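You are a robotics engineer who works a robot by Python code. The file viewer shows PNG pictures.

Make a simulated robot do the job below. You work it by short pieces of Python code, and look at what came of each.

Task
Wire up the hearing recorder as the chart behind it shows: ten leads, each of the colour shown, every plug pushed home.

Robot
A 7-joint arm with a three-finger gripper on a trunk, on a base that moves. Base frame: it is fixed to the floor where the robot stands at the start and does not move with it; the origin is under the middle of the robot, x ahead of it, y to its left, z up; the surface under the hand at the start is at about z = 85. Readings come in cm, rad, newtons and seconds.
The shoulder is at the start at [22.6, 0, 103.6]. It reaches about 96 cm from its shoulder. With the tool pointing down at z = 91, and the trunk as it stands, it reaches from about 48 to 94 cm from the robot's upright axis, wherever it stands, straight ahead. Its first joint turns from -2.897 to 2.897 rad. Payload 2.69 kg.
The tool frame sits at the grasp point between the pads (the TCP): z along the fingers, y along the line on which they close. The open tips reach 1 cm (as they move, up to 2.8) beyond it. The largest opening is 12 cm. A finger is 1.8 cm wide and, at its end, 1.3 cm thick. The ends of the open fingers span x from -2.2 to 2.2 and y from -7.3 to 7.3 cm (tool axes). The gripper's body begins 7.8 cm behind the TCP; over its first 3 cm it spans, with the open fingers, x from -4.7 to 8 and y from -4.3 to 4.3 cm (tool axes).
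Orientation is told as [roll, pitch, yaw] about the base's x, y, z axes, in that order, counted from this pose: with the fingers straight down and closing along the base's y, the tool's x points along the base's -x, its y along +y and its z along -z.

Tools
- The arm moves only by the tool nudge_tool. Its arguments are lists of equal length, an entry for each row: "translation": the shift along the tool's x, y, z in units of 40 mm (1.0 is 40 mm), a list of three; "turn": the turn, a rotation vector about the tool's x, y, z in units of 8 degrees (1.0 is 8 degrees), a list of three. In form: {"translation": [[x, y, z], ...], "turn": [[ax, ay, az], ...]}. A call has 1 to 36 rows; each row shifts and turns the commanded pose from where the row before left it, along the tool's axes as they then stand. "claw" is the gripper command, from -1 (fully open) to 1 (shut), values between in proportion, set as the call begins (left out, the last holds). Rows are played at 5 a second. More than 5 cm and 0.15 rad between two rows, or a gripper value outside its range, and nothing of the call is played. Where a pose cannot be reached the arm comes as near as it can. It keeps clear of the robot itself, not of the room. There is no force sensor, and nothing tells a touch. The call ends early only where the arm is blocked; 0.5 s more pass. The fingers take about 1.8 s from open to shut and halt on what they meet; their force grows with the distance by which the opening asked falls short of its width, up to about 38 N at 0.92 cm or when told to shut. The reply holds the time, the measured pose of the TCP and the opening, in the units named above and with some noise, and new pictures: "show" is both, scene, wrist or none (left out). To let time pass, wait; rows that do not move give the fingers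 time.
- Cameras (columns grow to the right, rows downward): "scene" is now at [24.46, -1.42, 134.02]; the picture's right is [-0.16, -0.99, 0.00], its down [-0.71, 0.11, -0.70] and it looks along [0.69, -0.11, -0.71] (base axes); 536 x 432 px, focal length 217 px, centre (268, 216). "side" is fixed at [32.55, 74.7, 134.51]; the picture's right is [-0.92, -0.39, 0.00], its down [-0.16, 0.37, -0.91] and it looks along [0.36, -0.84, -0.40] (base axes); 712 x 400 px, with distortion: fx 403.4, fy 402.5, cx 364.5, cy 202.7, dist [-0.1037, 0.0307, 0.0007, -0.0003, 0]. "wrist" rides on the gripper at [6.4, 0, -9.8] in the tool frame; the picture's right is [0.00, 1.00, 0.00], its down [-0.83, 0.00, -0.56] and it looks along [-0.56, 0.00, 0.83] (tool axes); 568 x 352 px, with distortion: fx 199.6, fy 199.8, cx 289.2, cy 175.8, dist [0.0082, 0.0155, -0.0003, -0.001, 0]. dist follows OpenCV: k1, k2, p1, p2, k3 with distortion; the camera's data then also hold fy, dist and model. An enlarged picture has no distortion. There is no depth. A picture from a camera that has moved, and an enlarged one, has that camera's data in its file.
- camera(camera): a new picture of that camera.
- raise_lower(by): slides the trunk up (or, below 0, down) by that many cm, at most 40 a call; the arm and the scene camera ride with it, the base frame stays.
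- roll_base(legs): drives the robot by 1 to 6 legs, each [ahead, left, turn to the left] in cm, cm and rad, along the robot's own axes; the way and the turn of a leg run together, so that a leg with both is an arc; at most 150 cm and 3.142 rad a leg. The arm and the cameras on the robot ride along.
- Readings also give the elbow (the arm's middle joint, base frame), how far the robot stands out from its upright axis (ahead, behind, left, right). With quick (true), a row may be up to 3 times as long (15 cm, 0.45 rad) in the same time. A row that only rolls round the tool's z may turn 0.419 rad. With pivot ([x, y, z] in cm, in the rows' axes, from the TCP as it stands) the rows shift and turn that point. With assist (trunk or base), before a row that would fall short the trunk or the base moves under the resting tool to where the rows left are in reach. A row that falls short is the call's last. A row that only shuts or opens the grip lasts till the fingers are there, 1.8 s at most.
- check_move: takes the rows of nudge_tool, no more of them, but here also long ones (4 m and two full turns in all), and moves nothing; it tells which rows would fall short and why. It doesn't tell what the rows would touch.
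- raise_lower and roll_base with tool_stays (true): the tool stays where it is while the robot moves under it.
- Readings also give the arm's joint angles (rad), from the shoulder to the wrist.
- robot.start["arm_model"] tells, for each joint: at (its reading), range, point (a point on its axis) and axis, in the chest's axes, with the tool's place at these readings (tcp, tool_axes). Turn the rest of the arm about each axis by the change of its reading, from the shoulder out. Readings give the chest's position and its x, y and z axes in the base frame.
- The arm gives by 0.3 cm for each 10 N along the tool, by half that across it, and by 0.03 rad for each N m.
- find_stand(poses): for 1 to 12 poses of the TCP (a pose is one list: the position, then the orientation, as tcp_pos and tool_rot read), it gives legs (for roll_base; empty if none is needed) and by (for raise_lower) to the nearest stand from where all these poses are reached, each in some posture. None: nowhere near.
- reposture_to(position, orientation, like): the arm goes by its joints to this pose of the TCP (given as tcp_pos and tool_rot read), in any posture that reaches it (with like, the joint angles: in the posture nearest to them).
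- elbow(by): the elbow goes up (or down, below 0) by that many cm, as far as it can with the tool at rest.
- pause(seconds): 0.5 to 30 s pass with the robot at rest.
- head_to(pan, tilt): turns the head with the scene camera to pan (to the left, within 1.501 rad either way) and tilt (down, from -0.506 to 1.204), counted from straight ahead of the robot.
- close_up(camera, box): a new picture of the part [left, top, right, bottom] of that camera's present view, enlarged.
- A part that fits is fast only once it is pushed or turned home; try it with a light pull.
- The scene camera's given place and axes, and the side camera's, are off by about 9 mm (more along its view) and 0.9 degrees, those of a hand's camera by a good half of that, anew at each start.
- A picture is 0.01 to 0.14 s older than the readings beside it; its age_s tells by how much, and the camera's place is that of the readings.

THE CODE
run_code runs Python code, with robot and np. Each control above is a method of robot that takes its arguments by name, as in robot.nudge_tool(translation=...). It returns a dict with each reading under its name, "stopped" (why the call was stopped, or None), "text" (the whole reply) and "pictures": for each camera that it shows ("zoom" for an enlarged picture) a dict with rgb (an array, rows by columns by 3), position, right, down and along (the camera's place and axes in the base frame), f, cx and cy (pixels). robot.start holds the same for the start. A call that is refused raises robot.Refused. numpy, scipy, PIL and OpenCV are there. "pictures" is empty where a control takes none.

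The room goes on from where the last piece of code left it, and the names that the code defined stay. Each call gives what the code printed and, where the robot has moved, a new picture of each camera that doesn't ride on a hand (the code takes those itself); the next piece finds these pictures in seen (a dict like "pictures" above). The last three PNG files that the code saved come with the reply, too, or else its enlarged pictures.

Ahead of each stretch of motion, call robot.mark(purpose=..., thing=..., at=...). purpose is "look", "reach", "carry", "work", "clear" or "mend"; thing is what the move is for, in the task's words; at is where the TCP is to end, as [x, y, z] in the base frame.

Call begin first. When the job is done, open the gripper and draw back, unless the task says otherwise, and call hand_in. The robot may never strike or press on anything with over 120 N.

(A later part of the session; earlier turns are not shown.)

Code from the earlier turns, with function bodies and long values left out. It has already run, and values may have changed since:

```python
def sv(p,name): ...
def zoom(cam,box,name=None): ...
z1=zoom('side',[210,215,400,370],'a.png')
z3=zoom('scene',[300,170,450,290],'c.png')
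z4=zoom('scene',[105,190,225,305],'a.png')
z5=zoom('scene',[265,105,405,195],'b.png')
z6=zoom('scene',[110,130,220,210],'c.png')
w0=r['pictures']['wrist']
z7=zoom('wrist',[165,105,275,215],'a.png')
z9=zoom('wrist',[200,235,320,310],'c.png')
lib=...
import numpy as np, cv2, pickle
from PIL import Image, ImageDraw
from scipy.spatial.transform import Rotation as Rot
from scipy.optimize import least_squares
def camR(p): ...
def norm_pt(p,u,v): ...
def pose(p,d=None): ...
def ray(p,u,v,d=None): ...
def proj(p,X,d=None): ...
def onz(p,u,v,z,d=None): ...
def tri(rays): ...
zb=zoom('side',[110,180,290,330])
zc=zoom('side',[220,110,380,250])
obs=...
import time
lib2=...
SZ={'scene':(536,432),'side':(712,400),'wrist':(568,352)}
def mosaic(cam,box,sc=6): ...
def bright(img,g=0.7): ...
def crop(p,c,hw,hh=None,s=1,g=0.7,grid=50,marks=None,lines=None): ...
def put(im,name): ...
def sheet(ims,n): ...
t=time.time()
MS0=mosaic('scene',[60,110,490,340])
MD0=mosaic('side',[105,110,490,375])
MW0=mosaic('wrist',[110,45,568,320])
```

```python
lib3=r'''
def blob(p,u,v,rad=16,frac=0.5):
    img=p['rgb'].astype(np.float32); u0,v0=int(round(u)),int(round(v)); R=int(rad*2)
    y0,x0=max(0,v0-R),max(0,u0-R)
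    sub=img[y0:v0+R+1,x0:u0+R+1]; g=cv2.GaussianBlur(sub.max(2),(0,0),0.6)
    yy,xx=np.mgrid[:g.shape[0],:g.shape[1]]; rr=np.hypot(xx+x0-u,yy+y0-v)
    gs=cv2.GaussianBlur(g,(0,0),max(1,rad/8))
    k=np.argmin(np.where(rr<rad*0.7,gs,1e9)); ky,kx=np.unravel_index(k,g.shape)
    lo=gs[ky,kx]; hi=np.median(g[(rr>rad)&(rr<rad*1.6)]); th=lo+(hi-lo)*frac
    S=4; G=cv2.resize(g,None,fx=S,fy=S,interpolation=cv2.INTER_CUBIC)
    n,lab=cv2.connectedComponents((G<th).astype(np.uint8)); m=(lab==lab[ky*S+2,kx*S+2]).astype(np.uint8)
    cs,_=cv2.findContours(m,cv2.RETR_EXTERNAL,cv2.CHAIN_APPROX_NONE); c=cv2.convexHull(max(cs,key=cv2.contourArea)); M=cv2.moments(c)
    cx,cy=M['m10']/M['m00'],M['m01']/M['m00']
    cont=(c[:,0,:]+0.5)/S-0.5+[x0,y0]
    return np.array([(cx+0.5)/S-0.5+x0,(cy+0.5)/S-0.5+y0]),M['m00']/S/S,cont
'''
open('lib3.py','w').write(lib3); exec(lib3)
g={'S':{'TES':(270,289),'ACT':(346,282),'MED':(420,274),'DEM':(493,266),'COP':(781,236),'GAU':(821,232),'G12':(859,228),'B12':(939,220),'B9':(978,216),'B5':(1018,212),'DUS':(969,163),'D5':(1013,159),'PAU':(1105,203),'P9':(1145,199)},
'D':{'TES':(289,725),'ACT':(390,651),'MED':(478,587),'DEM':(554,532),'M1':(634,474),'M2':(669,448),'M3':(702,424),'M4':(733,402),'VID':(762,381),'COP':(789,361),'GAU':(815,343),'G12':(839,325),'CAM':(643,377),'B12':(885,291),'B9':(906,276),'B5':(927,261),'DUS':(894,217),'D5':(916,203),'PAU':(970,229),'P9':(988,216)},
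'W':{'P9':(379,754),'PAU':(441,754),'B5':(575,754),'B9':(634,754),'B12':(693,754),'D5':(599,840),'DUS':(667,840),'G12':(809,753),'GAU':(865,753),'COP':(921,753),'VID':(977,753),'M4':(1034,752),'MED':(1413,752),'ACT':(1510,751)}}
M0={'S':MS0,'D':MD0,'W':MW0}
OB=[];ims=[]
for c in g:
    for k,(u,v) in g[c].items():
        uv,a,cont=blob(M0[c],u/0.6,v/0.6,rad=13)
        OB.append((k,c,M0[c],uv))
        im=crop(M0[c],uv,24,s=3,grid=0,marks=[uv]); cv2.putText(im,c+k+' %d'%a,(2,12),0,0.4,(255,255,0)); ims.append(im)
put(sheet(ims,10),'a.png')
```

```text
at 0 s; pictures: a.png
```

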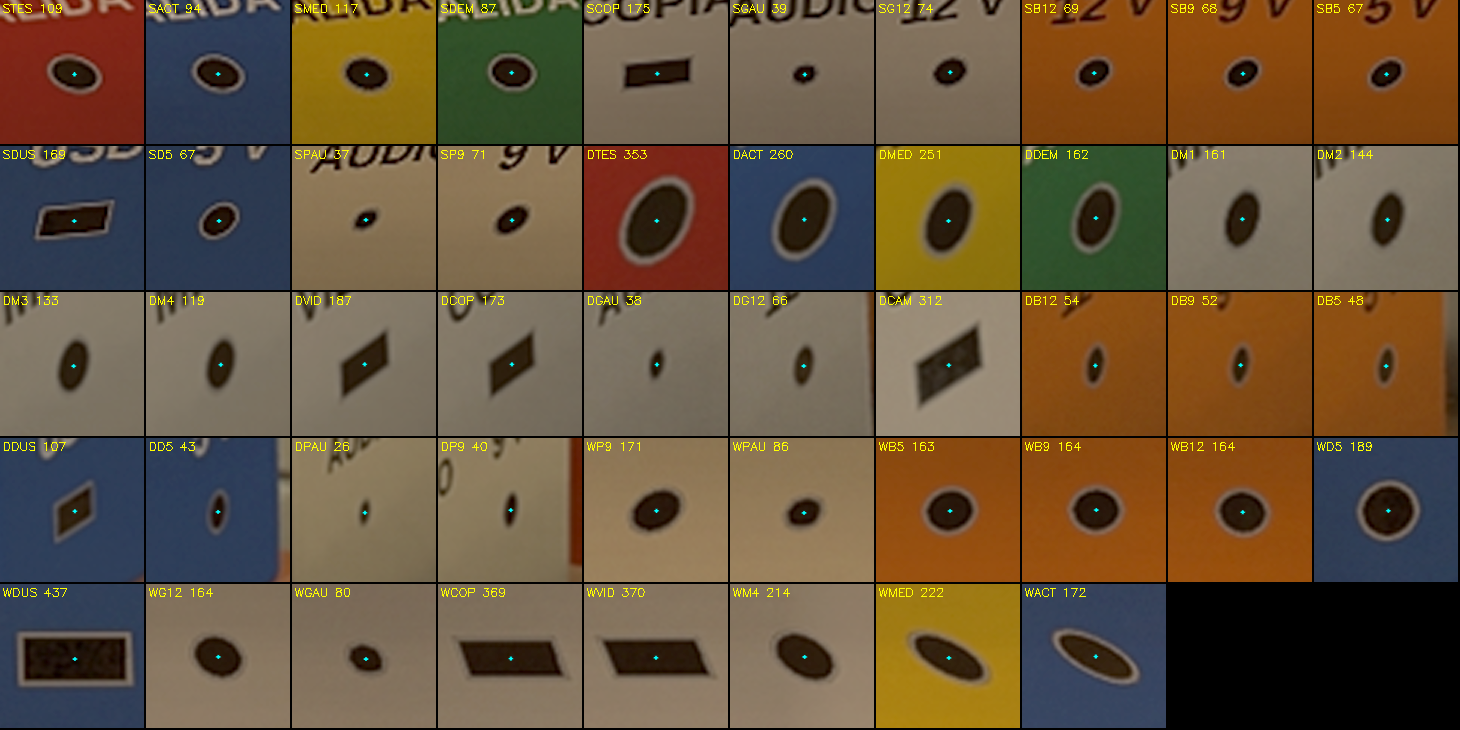

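```python
def C(m,u,v,hw=60,s=2.5,lab='',grid=20,**k):
    im=crop(m,(u,v),hw,s=s,grid=grid,g=0.6,**k); cv2.putText(im,lab,(30,im.shape[0]-6),0,0.5,(255,255,0)); return im
PL={'S':{'P1':(280,401),'P2':(243,441),'U1':(470,590),'U2':(468,652),'W3':(926,385),'W4':(907,424),'K1':(1018,271),'K2':(1066,280),'K3':(932,322),'K4':(975,309),'G1':(1143,340),'G2':(1192,365),'K5':(1303,401),'K6':(1338,444)},
'W':{'W3':(826,506),'W4':(889,450),'K1':(600,665),'K2':(540,645),'K3':(762,603),'K4':(692,615),'G1':(480,538),'G2':(424,489),'K5':(285,406),'K6':(262,324)},
'D':{'P1':(528,798),'P2':(574,848),'U1':(1074,685),'U2':(1155,703),'Y1':(686,565),'Y2':(762,563),'W1':(834,443),'W2':(895,441),'R1':(1010,478),'R2':(1062,497),'W3':(1068,389),'W4':(1104,413),'K3':(992,357),'K4':(1000,337),'K1':(979,302),'K2':(1016,291),'G1':(1127,294),'G2':(1175,291),'K5':(1249,278),'K6':(1297,285)}}
for c,n in (('S','a.png'),('W','b.png'),('D','c.png')):
    put(sheet([C(M0[c],u/0.6,v/0.6,hw=80 if c!='S' else 70,s=2,lab=c+' '+k,grid=40) for k,(u,v) in PL[c].items()],5),n)
```

```text
at 0 s; pictures: a.png, b.png, c.png
```

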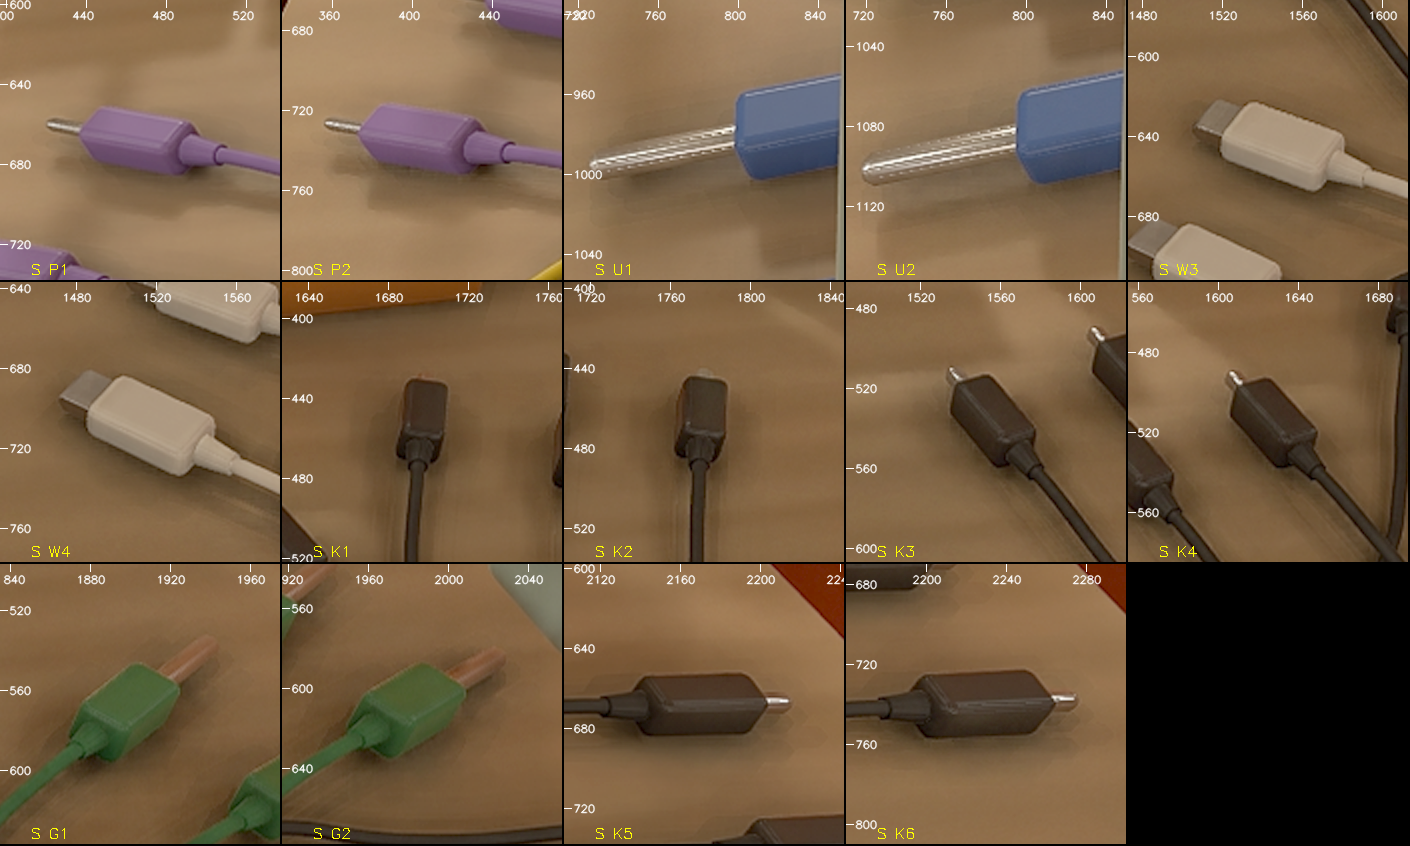

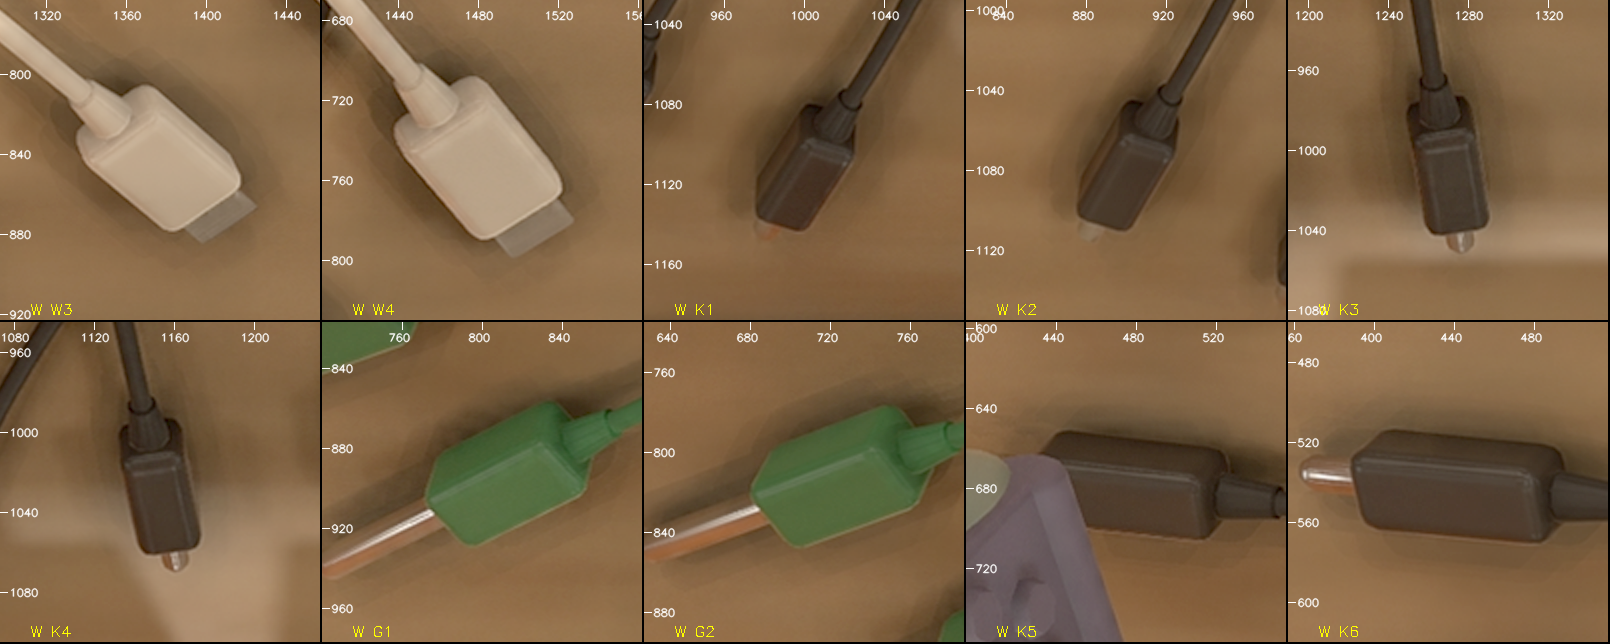

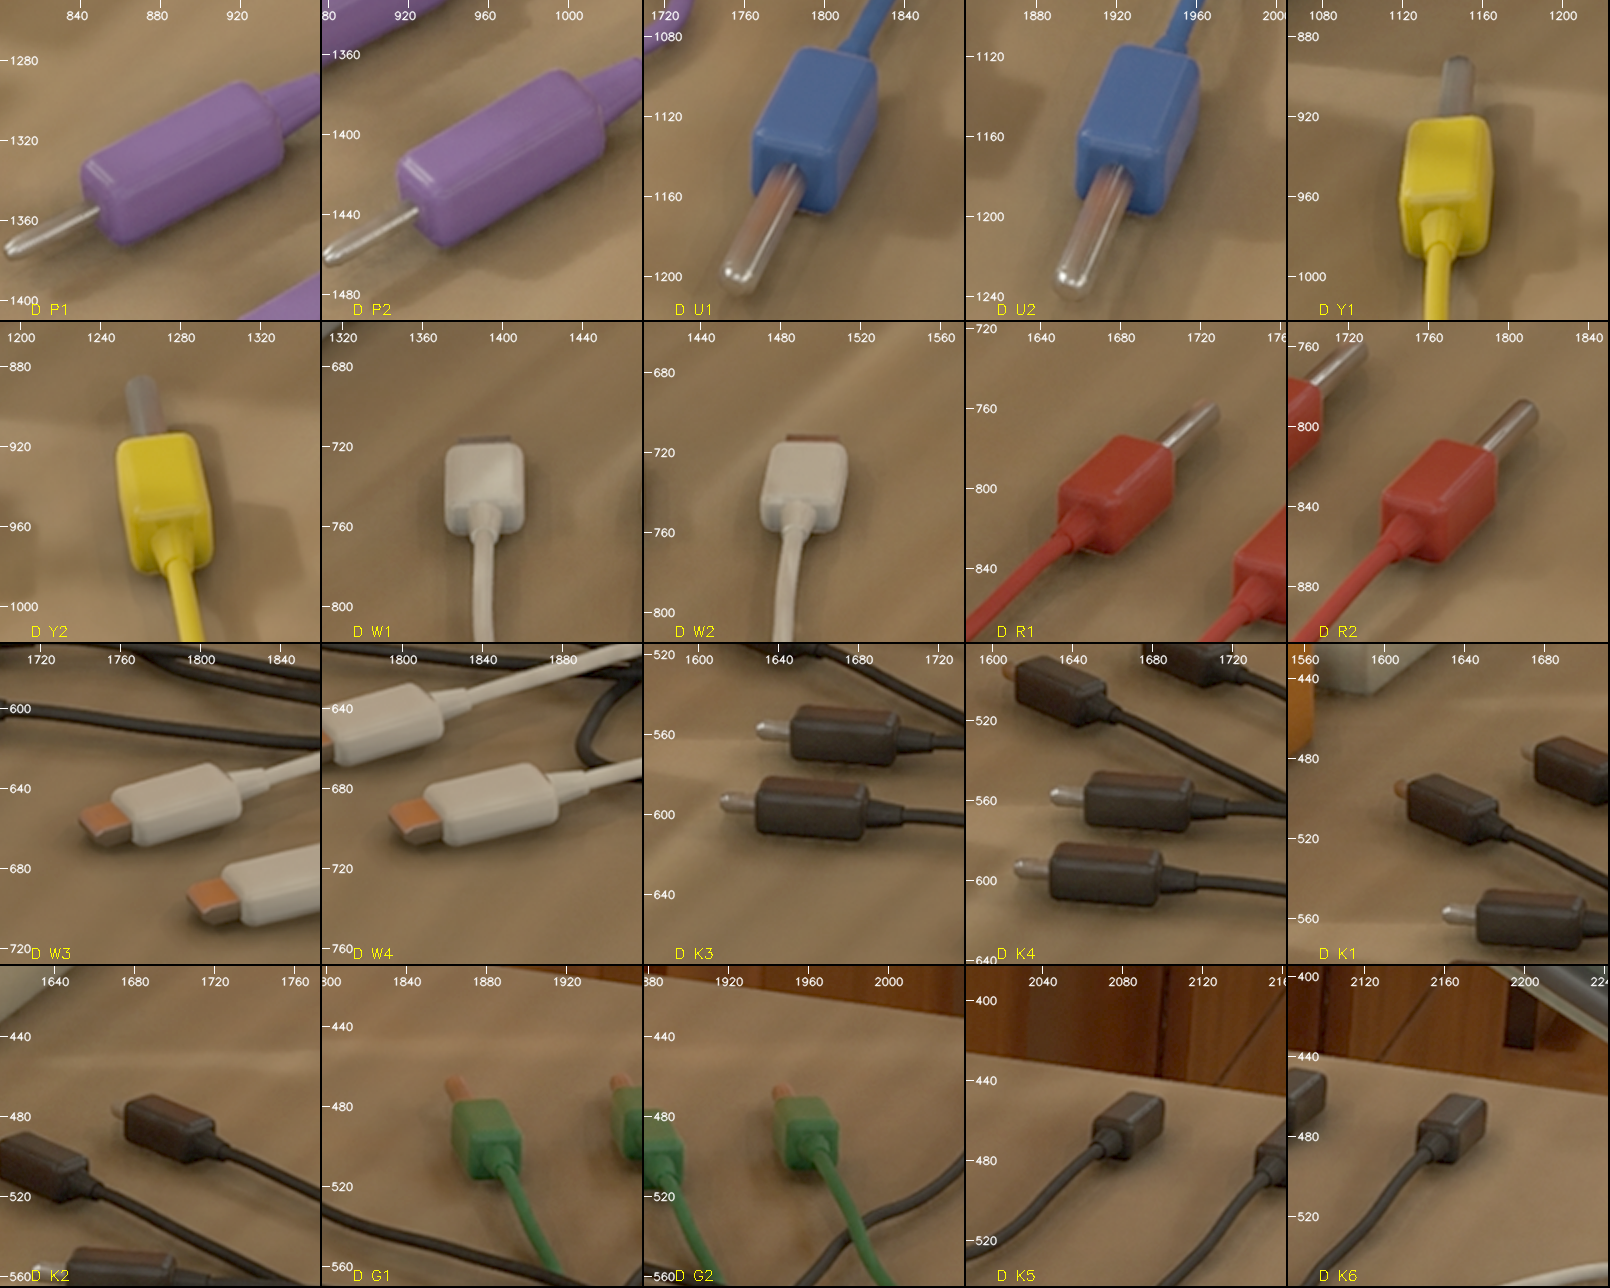

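```python
def s2m(c,k,x,y):
    keys=list(PL[c]); i=keys.index(k); hw=70 if c=='S' else 80; cell=hw*4+2
    u,v=PL[c][k]; x0,y0=int(round(u/0.6-hw)),int(round(v/0.6-hw))
    return np.array([x0+(x-(i%5)*cell-0.5)/2,y0+(y-(i//5)*cell-0.5)/2])
rel={'S':dict(W3=(1364,177),W4=(232,465),K1=(417,466),K2=(700,461),K3=(1033,471),K4=(1316,471),G1=(78,747),G2=(343,738),K5=(606,706),K6=(888,707)),
'W':dict(W3=(82,92),W4=(413,73),K1=(851,98),K2=(1169,95),K3=(1434,83),K4=(141,405),G1=(612,420),G2=(946,437),K5=(1281,503)),
'D':dict(W3=(268,779),W4=(587,783),K3=(902,815),K4=(1224,809),K1=(1510,833),K2=(228,1152),G1=(506,1177),G2=(824,1158),K5=(1099,1149),K6=(1425,1156))}
tips={'S':dict(P1=(47,123),P2=(325,123),U1=(589,166),U2=(863,173)),'D':dict(P1=(5,252),P2=(324,263),U1=(735,286),U2=(1069,294))}
OB2=[]
for c in rel:
    for k,xy in rel[c].items(): OB2.append(('r'+k,c,M0[c],s2m(c,k,*xy),1.5))
for c in tips:
    for k,xy in tips[c].items(): OB2.append(('t'+k,c,M0[c],s2m(c,k,*xy),2.0))
ALL=[o+(0.4,) for o in OB]+OB2
LOW=['TES','ACT','MED','DEM','M1','M2','M3','M4','VID','COP','GAU','G12','B12','B9','B5','PAU','P9']
UP=['CAM','DUS','D5']
names=sorted({o[0] for o in ALL})
def ba0(planar=True):
    X0={}
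    for n in names:
        rs=[ray(o[2],*o[3]) for o in ALL if o[0]==n]
        X0[n]=tri(rs)[0] if len(rs)>1 else rs[0][0]+rs[0][1]*(88-rs[0][0][0])/rs[0][1][0]
    x0=np.r_[np.zeros(18),[88,0,88,85.5],np.concatenate([X0[n] for n in names])]
    def unp(x): return {c:x[6*i:6*i+6] for i,c in enumerate('SDW')},x[18:22],{n:x[22+3*i:25+3*i] for i,n in enumerate(names)}
    def f(x):
        d,g,X=unp(x); r=[]
        for n,c,p,uv,s in ALL: r.append((proj(p,X[n],d[c])-uv)/s)
        for c,k in (('S',1),('D',1),('W',0.6)): r.append(d[c]/(k*np.array([.4,.4,.7,.009,.009,.009])))
        for n in LOW: r.append([(X[n][0]-g[0]-g[1]*X[n][1])/0.03,(X[n][2]-g[2])/0.02])
        r.append([(X['CAM'][0]-g[0]-g[1]*X['CAM'][1])/0.3])
        for n in names:
            if n[0] in 'rt': r.append([(X[n][2]-g[3])/0.15])
        return np.concatenate(r)
    s=least_squares(f,x0); return unp(s.x),s,f
(DC,gg,XX),s,f=ba0()
print(s.cost,gg); print(DC)
for n in names: print(n,XX[n],[ (o[1],(proj(o[2],XX[n],DC[o[1]])-o[3]).round(1).tolist()) for o in ALL if o[0]==n])
```

```text
22.56844587366534 [88.322 -0.006 88.264 85.791]
{'S': array([-0.241, -0.024,  0.279,  0.001, -0.012,  0.004]), 'D': array([ 0.081,  0.069,  0.147,  0.003, -0.008, -0.004]), 'W': array([-0.064,  0.011, -0.151, -0.003, -0.005,  0.003])}
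ACT [88.163 27.954 88.265] [('S', [0.1, 0.0]), ('D', [-0.0, 0.0]), ('W', [0.0, 0.0])]
B12 [ 88.49  -30.186  88.262] [('S', [-0.1, -0.0]), ('D', [0.1, 0.0]), ('W', [-0.0, 0.1])]
B5 [ 88.539 -38.618  88.263] [('S', [-0.1, -0.0]), ('D', [0.1, 0.1]), ('W', [-0.0, 0.1])]
B9 [ 88.513 -34.402  88.263] [('S', [-0.1, -0.1]), ('D', [0.1, 0.1]), ('W', [-0.0, 0.1])]
CAM [88.298  4.211 94.469] [('D', [0.0, 0.0])]
COP [ 88.398 -13.835  88.263] [('S', [0.0, -0.0]), ('D', [-0.0, -0.0]), ('W', [0.0, -0.0])]
D5 [ 88.522 -36.604  94.486] [('S', [-0.0, -0.0]), ('D', [-0.0, -0.1]), ('W', [-0.0, -0.1])]
DEM [88.243 14.34  88.261] [('S', [-0.0, 0.0]), ('D', [-0.0, -0.1])]
DUS [ 88.489 -32.188  94.49 ] [('S', [0.1, -0.0]), ('D', [-0.1, -0.1]), ('W', [0.0, -0.1])]
G12 [ 88.443 -21.855  88.262] [('S', [-0.1, -0.0]), ('D', [0.0, -0.1]), ('W', [-0.0, -0.0])]
GAU [ 88.42  -17.844  88.259] [('S', [-0.1, -0.0]), ('D', [0.0, -0.1]), ('W', [-0.0, -0.0])]
M1 [88.292  6.227 88.266] [('D', [0.0, 0.0])]
M2 [88.316  2.215 88.267] [('D', [0.0, 0.1])]
M3 [88.333 -1.799 88.264] [('D', [0.0, 0.0])]
M4 [88.356 -5.811 88.264] [('D', [0.0, 0.0]), ('W', [0.0, 0.0])]
MED [88.201 21.146 88.263] [('S', [0.1, 0.0]), ('D', [-0.1, -0.0]), ('W', [0.0, -0.0])]
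P9 [ 88.615 -52.679  88.265] [('S', [-0.1, -0.1]), ('D', [0.0, 0.1]), ('W', [-0.1, -0.0])]
PAU [ 88.59  -48.259  88.265] [('S', [-0.0, -0.1]), ('D', [0.0, 0.1]), ('W', [-0.0, -0.0])]
TES [88.125 34.759 88.266] [('S', [0.1, -0.0]), ('D', [-0.0, 0.0])]
VID [88.378 -9.826 88.264] [('D', [0.0, 0.0]), ('W', [0.0, 0.0])]
rG1 [ 69.245 -41.2    85.73 ] [('S', [-1.0, 2.1]), ('W', [-0.4, 0.3]), ('D', [-0.4, -2.0])]
rG2 [ 65.859 -43.719  85.993] [('S', [5.2, 1.1]), ('W', [2.1, -0.1]), ('D', [-3.8, 1.4])]
rK1 [ 80.143 -35.722  85.749] [('S', [0.2, 0.3]), ('W', [0.2, 0.4]), ('D', [0.1, 0.0])]
rK2 [ 78.119 -39.753  85.786] [('S', [0.1, 1.7]), ('W', [0.0, 0.5]), ('D', [-0.5, -0.9])]
rK3 [ 74.06  -26.499  85.732] [('S', [0.6, -0.4]), ('W', [0.4, -0.0]), ('D', [-0.0, 0.1])]
rK4 [ 75.131 -31.009  85.72 ] [('S', [-0.1, -0.0]), ('W', [0.1, 0.4]), ('D', [0.5, 0.0])]
rK5 [ 61.867 -50.591  85.809] [('S', [-0.8, -0.3]), ('W', [-0.4, -0.2]), ('D', [0.3, 0.0])]
rK6 [ 57.215 -50.551  85.674] [('S', [-0.4, -0.1]), ('D', [0.5, -0.8])]
rW3 [ 66.546 -24.663  85.978] [('S', [0.8, 0.3]), ('W', [0.1, -0.3]), ('D', [-1.0, 0.6])]
rW4 [ 62.551 -21.603  85.901] [('S', [0.2, 0.7]), ('W', [-0.1, 0.4]), ('D', [-0.1, 0.4])]
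tP1 [76.701 34.384 85.723] [('S', [-0.4, -0.6]), ('D', [0.2, -0.1])]
tP2 [72.448 36.235 85.677] [('S', [-0.6, -0.3]), ('D', [0.2, -0.4])]
tU1 [54.418 16.344 85.824] [('S', [0.1, -0.3]), ('D', [0.1, 0.3])]
tU2 [49.82  16.069 85.773] [('S', [-0.1, -1.0]), ('D', [0.7, 0.4])]
at 0 s; pictures: none, as the robot has not moved
```

```python
lib4=r'''
from scipy.ndimage import map_coordinates
def fib(n):
    i=np.arange(n)+.5; ph=np.arccos(1-2*i/n); th=np.pi*(1+5**.5)*i
    return np.c_[np.cos(th)*np.sin(ph),np.sin(th)*np.sin(ph),np.cos(ph)]
SPH=fib(400); ANG=np.linspace(0,2*np.pi,32,endpoint=False)
def ring(x,r): return np.c_[np.full(32,x),r*np.cos(ANG),r*np.sin(ANG)]
# plug frame: origin at the middle of the body's front face, x to the tip, z up
def parts(T):
    L,W,H,r=T['L'],T['W'],T['H'],T['r']
    body=np.sign(SPH)*np.array([L/2-r,W/2-r,H/2-r])+SPH*r-[L/2,0,0]
    if 'pw' in T:
        pin=np.array([[x,y*T['pw']/2,z*T['ph']/2] for x in (0,T['pl']) for y in (-1,1) for z in (-1,1)])
    else:
        a=T['pd']/2; c=T.get('pc',0.6)*a
        pin=np.vstack([ring(0,a)]+[ring(T['pl']-c+c*np.sin(t),a-c+c*np.cos(t)) for t in np.linspace(0,np.pi/2,5)])
    rel=np.vstack([ring(-L,T['r0']),ring(-L-T['rl'],T['r1'])])
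    return [body,pin,rel]
def Rypr(yaw,pitch=0,roll=0): return Rot.from_euler('ZYX',[yaw,pitch,roll]).as_matrix()
def hulls(p,d,T,R,t):
    return [proj(p,P@R.T+t,d) for P in parts(T)]
def samples(Us,step=2.5,use=(0,1,2),excl=2.5):
    H=[cv2.convexHull(U.astype(np.float32))[:,0,:] for U in Us]; out=[]
    for i in use:
        h=H[i].astype(float); c=h.mean(0); e=np.roll(h,-1,0)-h; l=np.hypot(*e.T); cs=np.r_[0,np.cumsum(l)]
        for s_ in np.arange(step/2,cs[-1],step):
            j=np.searchsorted(cs,s_)-1; q=h[j]+e[j]*(s_-cs[j])/l[j]; n=np.array([e[j,1],-e[j,0]])/l[j]
            if n@(q-c)<0:n=-n
            if any(cv2.pointPolygonTest(H[k],(float(q[0]),float(q[1])),True)>-excl for k in range(len(H)) if k!=i): continue
            out.append((i,q,n))
    return out
def labimg(p):
    if 'lab' not in p:
        p['lab']=cv2.GaussianBlur(cv2.cvtColor(bright(p['rgb'],0.7).astype(np.float32)/255,cv2.COLOR_RGB2LAB),(0,0),0.8)
    return p['lab']
def edges(p,S,rng,wl=0.6,mask=None):
    lab=labimg(p); ts=np.arange(-rng,rng+.01,0.25); out=[]
    if not S: return out
    Q=np.array([s[1] for s in S]); N=np.array([s[2] for s in S]); Tn=np.c_[-N[:,1],N[:,0]]
    G=0
    V=np.zeros((len(S),len(ts),3))
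    for o in (-1,0,1):
        P=Q[:,None,:]+N[:,None,:]*ts[None,:,None]+o*Tn[:,None,:]
        for c in range(3): V[...,c]+=map_coordinates(lab[...,c],[P[...,1],P[...,0]],order=1,mode='nearest')/3*(wl if c==0 else 1)
    G=np.linalg.norm(np.gradient(V,0.25,axis=1),axis=2); Gw=G*np.exp(-0.5*(ts/(rng*0.9))**2)
    h,w=lab.shape[:2]
    for k,(i,q,n) in enumerate(S):
        if not(3<q[0]<w-4 and 3<q[1]<h-4): continue
        if mask is not None and mask(i,q,n): continue
        j=np.argmax(Gw[k])
        if j in(0,len(ts)-1) or G[k,j]<0.6: continue
        a,b=max(0,j-4),min(len(ts),j+5); ww=np.maximum(G[k,a:b]-0.6*G[k,j],0); tt=(ww*ts[a:b]).sum()/ww.sum()
        out.append((i,q+n*tt,n,min(1,G[k,j]/3)))
    return out
def packE(E):
    o=[]
    for i in range(3):
        e=[x for x in E if x[0]==i]
        if e: o.append((i,np.array([x[2] for x in e]),np.array([x[1]@x[2] for x in e]),np.array([x[3] for x in e])))
    return o
def eres(Us,PE):
    return np.concatenate([((Us[i]@N.T).max(0)-D)*w for i,N,D,w in PE]) if PE else np.zeros(0)
def overlay(p,d,T,R,t,hw=80,s=2,E=None,lab='',g=0.6,grid=0,extra=None):
    Us=hulls(p,d,T,R,t); c=np.vstack([U for U in Us]); c=(c.max(0)+c.min(0))/2; L=[]
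    for i,q,n in samples(Us,step=4,excl=0): tn=np.array([-n[1],n[0]]); L.append((q-tn*0.8,q+tn*0.8,(0,255,255)))
    im=crop(p,c,hw,s=s,grid=grid,g=g,lines=L+(extra or [])); cv2.putText(im,lab,(4,im.shape[0]-6),0,0.5,(255,255,0)); return im
'''
open('lib4.py','w').write(lib4); exec(lib4)
ZT=85.05
TY={'J':dict(L=2.8,W=1.6,H=1.6,r=0.25,pl=3.0,pd=0.635,pc=0.7,rl=1.1,r0=0.42,r1=0.3),
    'P':dict(L=2.8,W=1.3,H=1.3,r=0.25,pl=1.5,pd=0.35,pc=0.7,rl=1.1,r0=0.42,r1=0.3),
    'K':dict(L=2.8,W=1.3,H=1.3,r=0.25,pl=1.0,pd=0.55,pc=0.7,rl=1.1,r0=0.42,r1=0.3),
    'W':dict(L=2.8,W=1.9,H=1.2,r=0.25,pl=1.2,pw=1.2,ph=0.45,rl=1.1,r0=0.42,r1=0.3)}
def ty(k): return {'G':'J','U':'J','Y':'J','R':'J'}.get(k[0],k[0])
# initial poses: relief end and tip in the side sheet
ini=dict(P1=((320,85),(5,252)),P2=((645,70),(324,263)),U1=((862,25),(735,286)),U2=((1181,25),(1069,294)),Y1=((1437,255),(1459,58)),Y2=((180,570),(141,377)),
W1=((483,540),(485,440)),W2=((793,540),(815,440)),R1=((1060,545),(1216,406)),R2=((1385,555),(1534,403)),W3=((268,779),(90,825)),W4=((587,783),(400,822)),K3=((902,815),(720,803)),K4=((1224,809),(1050,796)),K1=((1510,833),(1392,785)),K2=((228,1152),(111,1110)),G1=((506,1177),(453,1078)),G2=((824,1158),(779,1087)),K5=((1099,1149),(1160,1100)),K6=((1425,1156),(1482,1100)))
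PP={}
for k,(a,b) in ini.items():
    T=TY[ty(k)]; A=onz(MD0,*s2m('D',k,*a),85.78,DC['D']); B=onz(MD0,*s2m('D',k,*b),85.78,DC['D'])
    if 'r'+k in XX: A=XX['r'+k]
    e=(B-A); e[2]=0; print(k,np.linalg.norm(e).round(2),end='; '); e/=np.linalg.norm(e)
    o=A+e*(T['L']+T['rl']) if 't'+k not in XX else XX['t'+k]-e*T['pl']
    PP[k]=np.r_[o[:2],ZT+T['H']/2,np.arctan2(e[1],e[0]),0,0]
def show(c,n):
    put(sheet([overlay(M0[c],DC[c],TY[ty(k)],Rypr(*PP[k][3:]),PP[k][:3],hw=75,s=1.6,lab=c+k) for k in PL[c]],7),n)
show('S','a.png');show('W','b.png');show('D','c.png')
```

```text
P1 5.06; P2 5.17; U1 7.45; U2 7.42; Y1 6.97; Y2 7.04; W1 4.76; W2 4.77; R1 6.93; R2 7.13; W3 4.74; W4 4.72; K3 4.55; K4 4.53; K1 4.71; K2 4.39; G1 7.09; G2 6.18; K5 4.65; K6 4.6;
at 0 s; pictures: a.png, b.png, c.png
```

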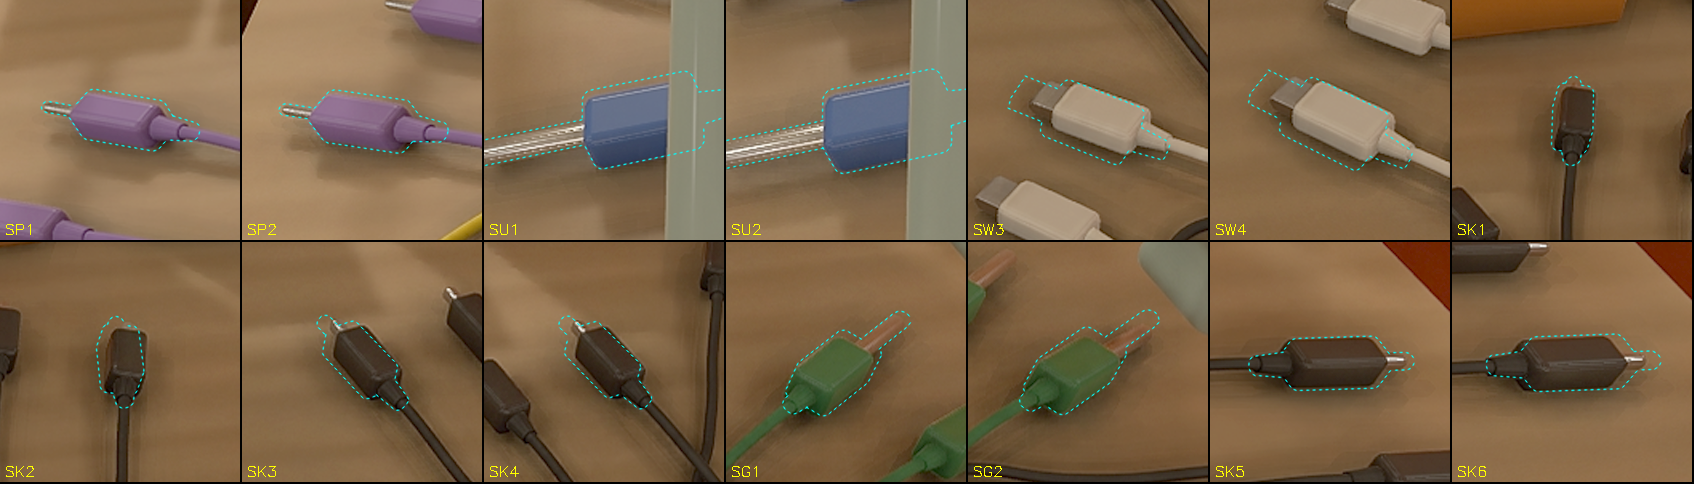

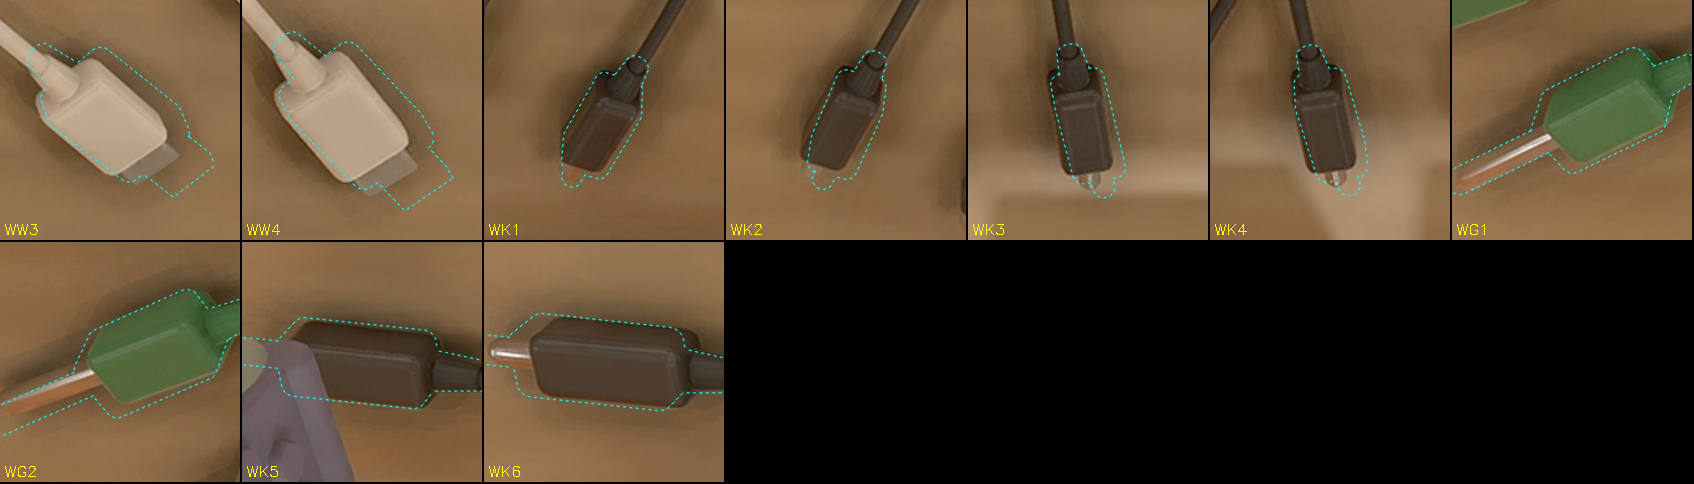

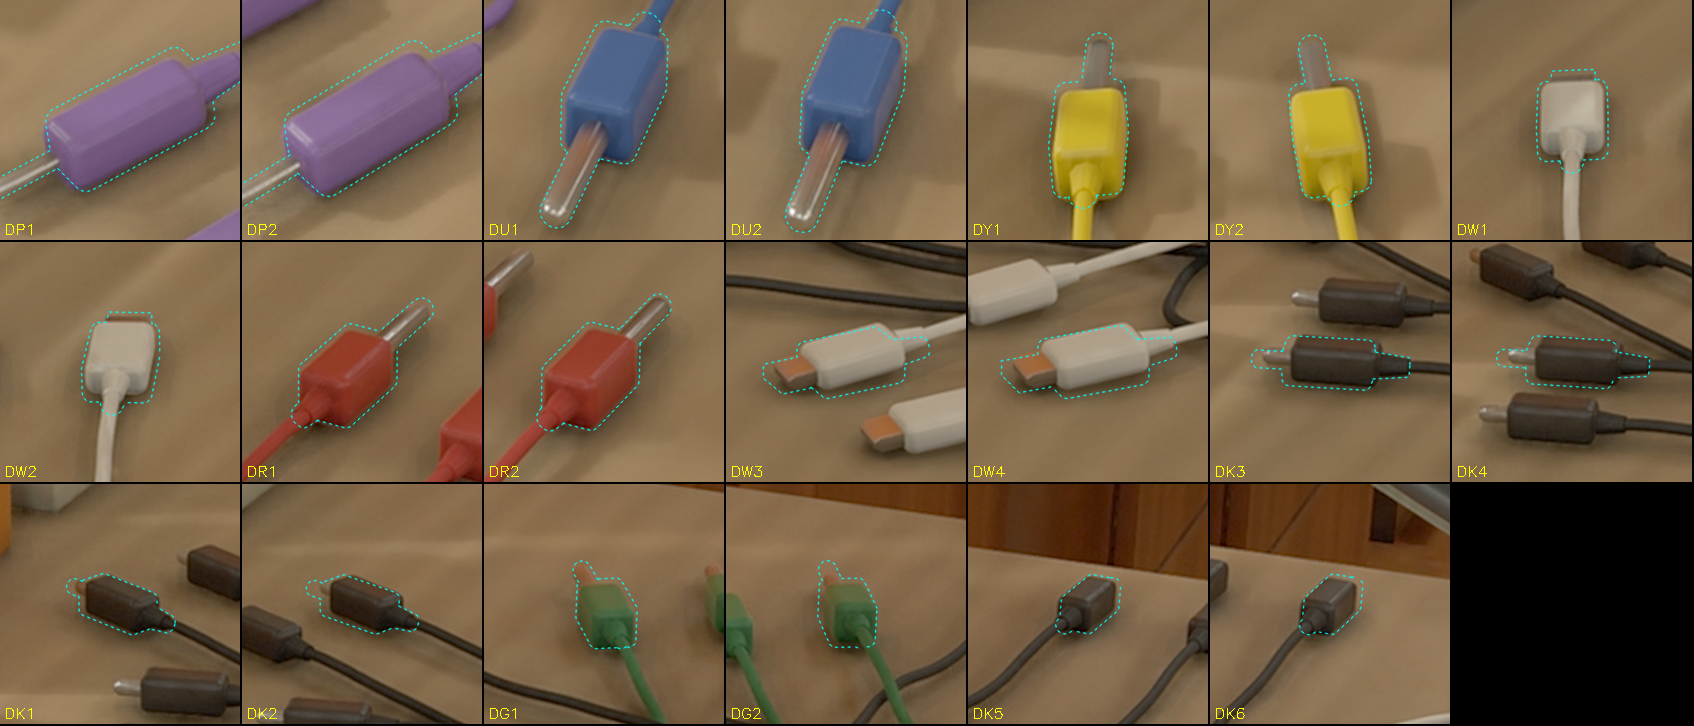

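```python
TY['J'].update(L=2.6,W=1.5,H=1.5,pl=3.0,r=0.2,rl=1.0);TY['P'].update(L=2.6,W=1.2,H=1.2,r=0.2,rl=1.0);TY['K'].update(L=2.6,W=1.2,H=1.2,pl=0.95,r=0.2,rl=1.0);TY['W'].update(L=2.5,W=1.75,H=1.0,r=0.2,rl=1.0)
for k in PP:
    if k[0] in 'KW' or k[0]=='G':
        e=np.array([np.cos(PP[k][3]),np.sin(PP[k][3])]); PP[k][:2]-=e*0.3
    PP[k][2]=85.2+TY[ty(k)]['H']/2
def views(k): return [c for c in 'SWD' if k in PL[c] and not (c=='S' and k[0]=='U') and not (c=='W' and k=='K5')]
def relmask(T,R,t,p,d):
    a=proj(p,t+R@np.array([-T['L']-T['rl']+0.2,0,0]),d); b=proj(p,t+R@np.array([-T['L'],0,0]),d); e=(a-b)/np.linalg.norm(a-b)
    return lambda i,q,n: i==2 and n@e>0.5
def fit_type(tn,dims,rngs):
    ks=[k for k in PP if ty(k)==tn]; T=TY[tn]; T0=dict(T)
    for it,rng in enumerate(rngs):
        PE={}
        for k in ks:
            for c in views(k):
                R,t=Rypr(*PP[k][3:]),PP[k][:3]
                PE[k,c]=packE(edges(M0[c],samples(hulls(M0[c],DC[c],T,R,t)),rng,mask=relmask(T,R,t,M0[c],DC[c])))
        dd=dims if it>1 else []
        def f(x):
            T2=dict(T); T2.update(zip(dd,x)); r=[]; n=len(dd)
            r.append([(T2[a]-T0[a])/0.3 for a in dd])
            for j,k in enumerate(ks):
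                q=x[n+6*j:n+6*j+6]; R=Rypr(*q[3:])
                for c in views(k): r.append(eres(hulls(M0[c],DC[c],T2,R,q[:3]),PE[k,c]))
                r.append([(q[2]-85.2-T2['H']/2)/(0.1 if len(views(k))>1 else 0.01),q[4]/0.01,q[5]/0.01])
            return np.concatenate(r)
        s=least_squares(f,np.r_[[T[a] for a in dd],np.concatenate([PP[k] for k in ks])],loss='soft_l1',f_scale=0.5,max_nfev=8)
        T.update(zip(dd,s.x))
        for j,k in enumerate(ks): PP[k]=s.x[len(dd)+6*j:len(dd)+6*j+6].copy()
    print(tn,{a:round(float(b),3) for a,b in T.items()},np.median(abs(s.fun)))
    for k in ks: print('  ',k,PP[k],'table',round(PP[k][2]-T['H']/2,3))
t=time.time()
fit_type('P',['L','W','H','r','pl','pd','r0','r1'],[8,5,4,3,3])
fit_type('W',['L','W','H','r','pl','pw','ph','r0','r1'],[10,6,4,3,3])
fit_type('K',['L','W','H','r','pl','pd','r0','r1'],[8,5,4,3,3])
fit_type('J',['L','W','H','r','pl','pd','r0','r1'],[8,5,4,3,3])
print(time.time()-t)
show('S','a.png');show('W','b.png');show('D','c.png')
```

```text
P {'L': 2.734, 'W': 1.163, 'H': 1.135, 'r': 0.241, 'pl': 1.349, 'pd': 0.211, 'pc': 0.7, 'rl': 1.0, 'r0': 0.418, 'r1': 0.245} 0.2465094101091836
   P1 [76.199 33.084 85.697  1.176 -0.006 -0.001] table 85.129
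   P2 [71.995 34.906 85.702  1.208 -0.001 -0.   ] table 85.135
W {'L': 2.82, 'W': 1.706, 'H': 0.995, 'r': 0.335, 'pl': 0.825, 'pw': 1.19, 'ph': 0.083, 'rl': 1.0, 'r0': 0.347, 'r1': 0.253} 0.2895727738444265
   W1 [81.375 -8.302 85.706 -1.062  0.016  0.002] table 85.209
   W2 [ 77.373 -10.549  85.698  -1.196   0.006   0.002] table 85.201
   W3 [ 69.171 -22.084  85.642   0.779   0.089  -0.004] table 85.145
   W4 [ 65.388 -19.223  85.643   0.713   0.055  -0.001] table 85.146
K {'L': 2.715, 'W': 1.21, 'H': 1.207, 'r': 0.218, 'pl': 0.93, 'pd': 0.518, 'pc': 0.7, 'rl': 1.0, 'r0': 0.375, 'r1': 0.258} 0.201999914315536
   K3 [ 77.604 -25.752  85.69    0.215   0.003   0.002] table 85.087
   K4 [ 78.661 -30.314  85.693   0.194   0.012  -0.001] table 85.09
   K1 [ 83.51  -37.333  85.7    -0.445   0.     -0.008] table 85.096
   K2 [ 81.46  -41.357  85.697  -0.451   0.002   0.   ] table 85.094
   K5 [ 61.437 -54.267  85.704  -1.7     0.003   0.001] table 85.1
   K6 [ 56.79  -54.033  85.703  -1.671   0.005  -0.029] table 85.099
J {'L': 2.775, 'W': 1.479, 'H': 1.423, 'r': 0.27, 'pl': 2.888, 'pd': 0.478, 'pc': 0.7, 'rl': 1.0, 'r0': 0.327, 'r1': 0.266} 0.29924366399568303
   U1 [54.639 13.385 85.911  1.626 -0.042  0.005] table 85.2
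   U2 [50.041 13.116 85.911  1.626 -0.039  0.01 ] table 85.199
   Y1 [81.3   10.702 85.897 -1.023 -0.03  -0.004] table 85.185
   Y2 [77.27   8.492 85.901 -0.898 -0.02   0.003] table 85.189
   R1 [66.785 -8.128 85.884 -1.671 -0.004 -0.   ] table 85.172
   R2 [62.476 -6.931 85.91  -1.648 -0.019  0.005] table 85.199
   G1 [ 71.138 -44.343  85.783  -1.035  -0.002  -0.001] table 85.072
   G2 [ 67.367 -46.939  85.814  -1.109   0.068   0.006] table 85.103
51.64608144760132
at 0 s; pictures: a.png, b.png, c.png
```

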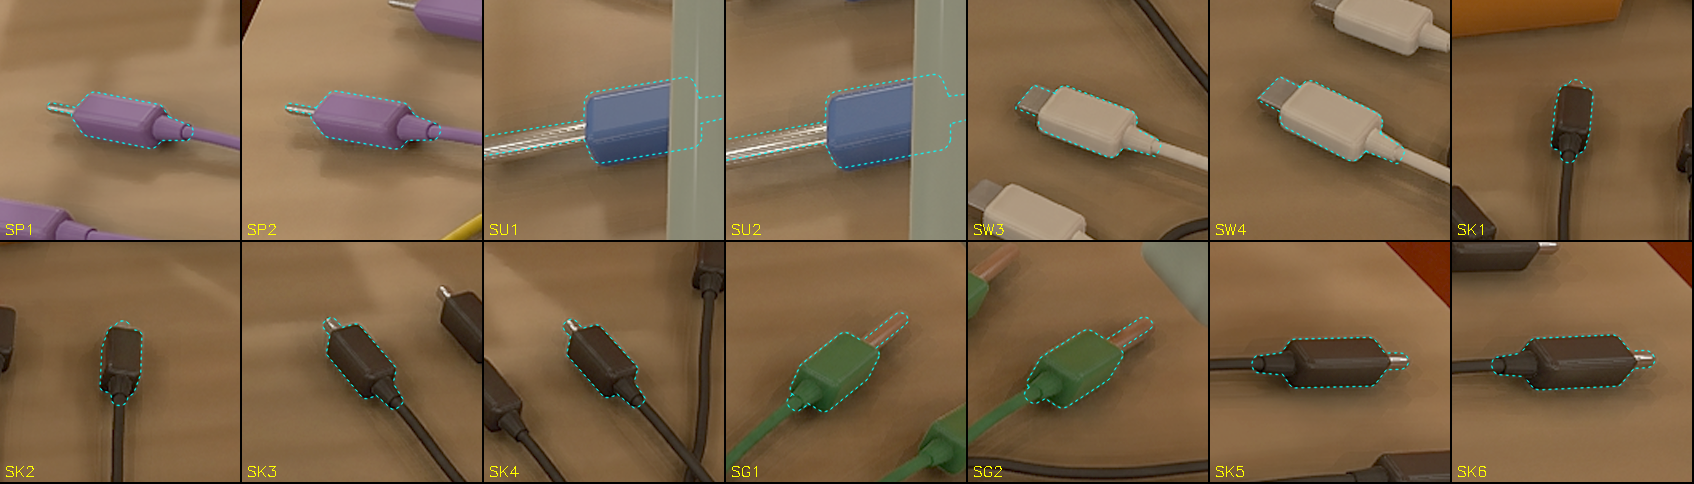

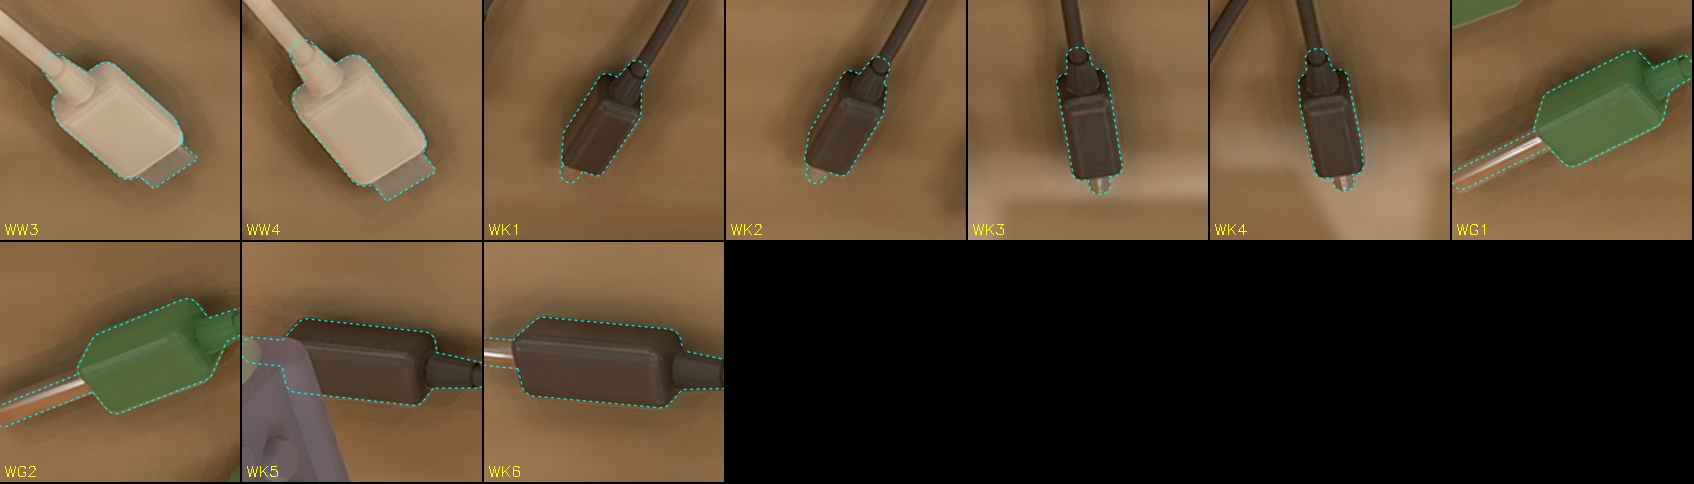

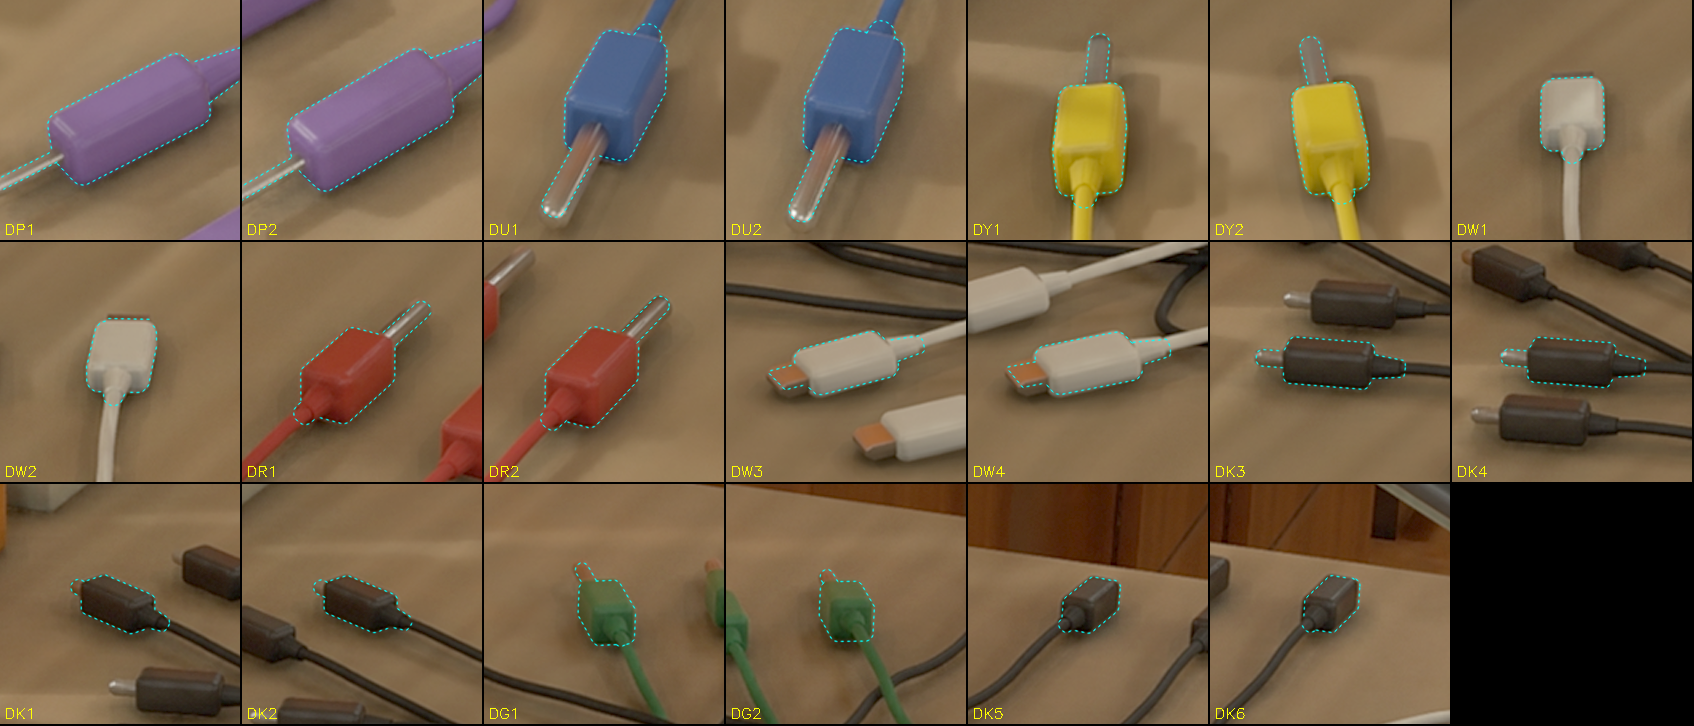

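```python
def ony(p,u,v,y,d=None):
    t,w=ray(p,u,v,d); return t+w*(y-t[1])/w[1]
def onx(p,u,v,x,d=None):
    t,w=ray(p,u,v,d); return t+w*(x-t[0])/w[0]
k=1/0.6
def T2(s,d): return tri([ray(MS0,s[0]*k,s[1]*k,DC['S']),ray(MD0,d[0]*k,d[1]*k,DC['D'])])
print('mic head tops',T2((140,44),(171,307)),T2((237,38),(296,261)),T2((331,30),(400,219)))
print('mic foot',T2((268,217),(184,635)),T2((487,197),(469,460)))
print('lens front',ony(MD0,651*k,298*k,4.21,DC['D']),'lens base',ony(MD0,612*k,293*k,4.21,DC['D']))
print('lens by wrist',tri([ray(MD0,651*k,298*k,DC['D']),ray(MW0,1331*k,940*k,DC['W'])]))
print('cam box top front L',onx(MD0,608*k,340*k,88.3,DC['D']),'bottom',onx(MD0,616*k,423*k,88.3,DC['D']))
print('recorder top front L',onx(MD0,606*k,436*k,88.28,DC['D']),'bot',onx(MD0,614*k,531*k,88.28,DC['D']))
print('speaker top front R',onx(MS0,1229*k,57*k,88.6,DC['S']),'L',onx(MS0,1104*k,66*k,88.6,DC['S']))
print('disk top front R',onx(MS0,1047*k,118*k,88.5,DC['S']),'L',onx(MS0,936*k,126*k,88.5,DC['S']))
print('mic top front',onx(MD0,224*k,699*k,88.12,DC['D']))
print('table corners',onz(MS0,1517*k,562*k,85.1,DC['S']),onz(MS0,20*k,801*k,85.1,DC['S']),onz(MD0,22*k,752*k,85.1,DC['D']))
print('chart',onx(MD0,455*k,220*k,99,DC['D']))
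GS=mosaic('scene',[385,60,536,215]); GD=mosaic('side',[420,40,520,130])
put(crop(GS,(GS['rgb'].shape[1]/2,GS['rgb'].shape[0]/2),GS['rgb'].shape[1]//2,GS['rgb'].shape[0]//2,s=1,grid=50,g=0.6),'a.png')
put(crop(GD,(GD['rgb'].shape[1]/2,GD['rgb'].shape[0]/2),GD['rgb'].shape[1]//2,GD['rgb'].shape[0]//2,s=1.5,grid=50,g=0.6),'b.png')
put(crop(MD0,(1010,560),180,150,s=2.5,grid=50),'c.png')
```

```text
mic head tops (array([ 89.302,  34.732, 110.532]), [0.0, 0.0]) (array([ 89.298,  27.931, 110.44 ]), [0.04, 0.04]) (array([ 89.375,  21.144, 110.492]), [0.06, 0.06])
mic foot (array([94.172, 34.855, 92.14 ]), [0.1, 0.1]) (array([94.221, 14.435, 92.118]), [0.09, 0.09])
lens front [ 87.016   4.21  100.28 ] lens base [ 90.069   4.21  100.142]
lens by wrist (array([ 86.866,   4.54 , 100.695]), [0.27, 0.27])
cam box top front L [88.3    7.26  98.339] bottom [88.3    7.408 92.576]
recorder top front L [88.28   8.537 92.168] bot [88.28   8.857 85.333]
speaker top front R [ 88.6   -55.388 102.995] L [ 88.6   -43.179 103.111]
disk top front R [ 88.5   -38.983  98.55 ] L [ 88.5   -28.165  98.727]
mic top front [88.12  37.655 91.896]
table corners [ 45.527 -58.603  85.1  ] [45.295 38.808 85.1  ] [102.862  39.152  85.1  ]
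chart [ 99.      7.68  104.958]
at 0 s; pictures: a.png, b.png, c.png
```

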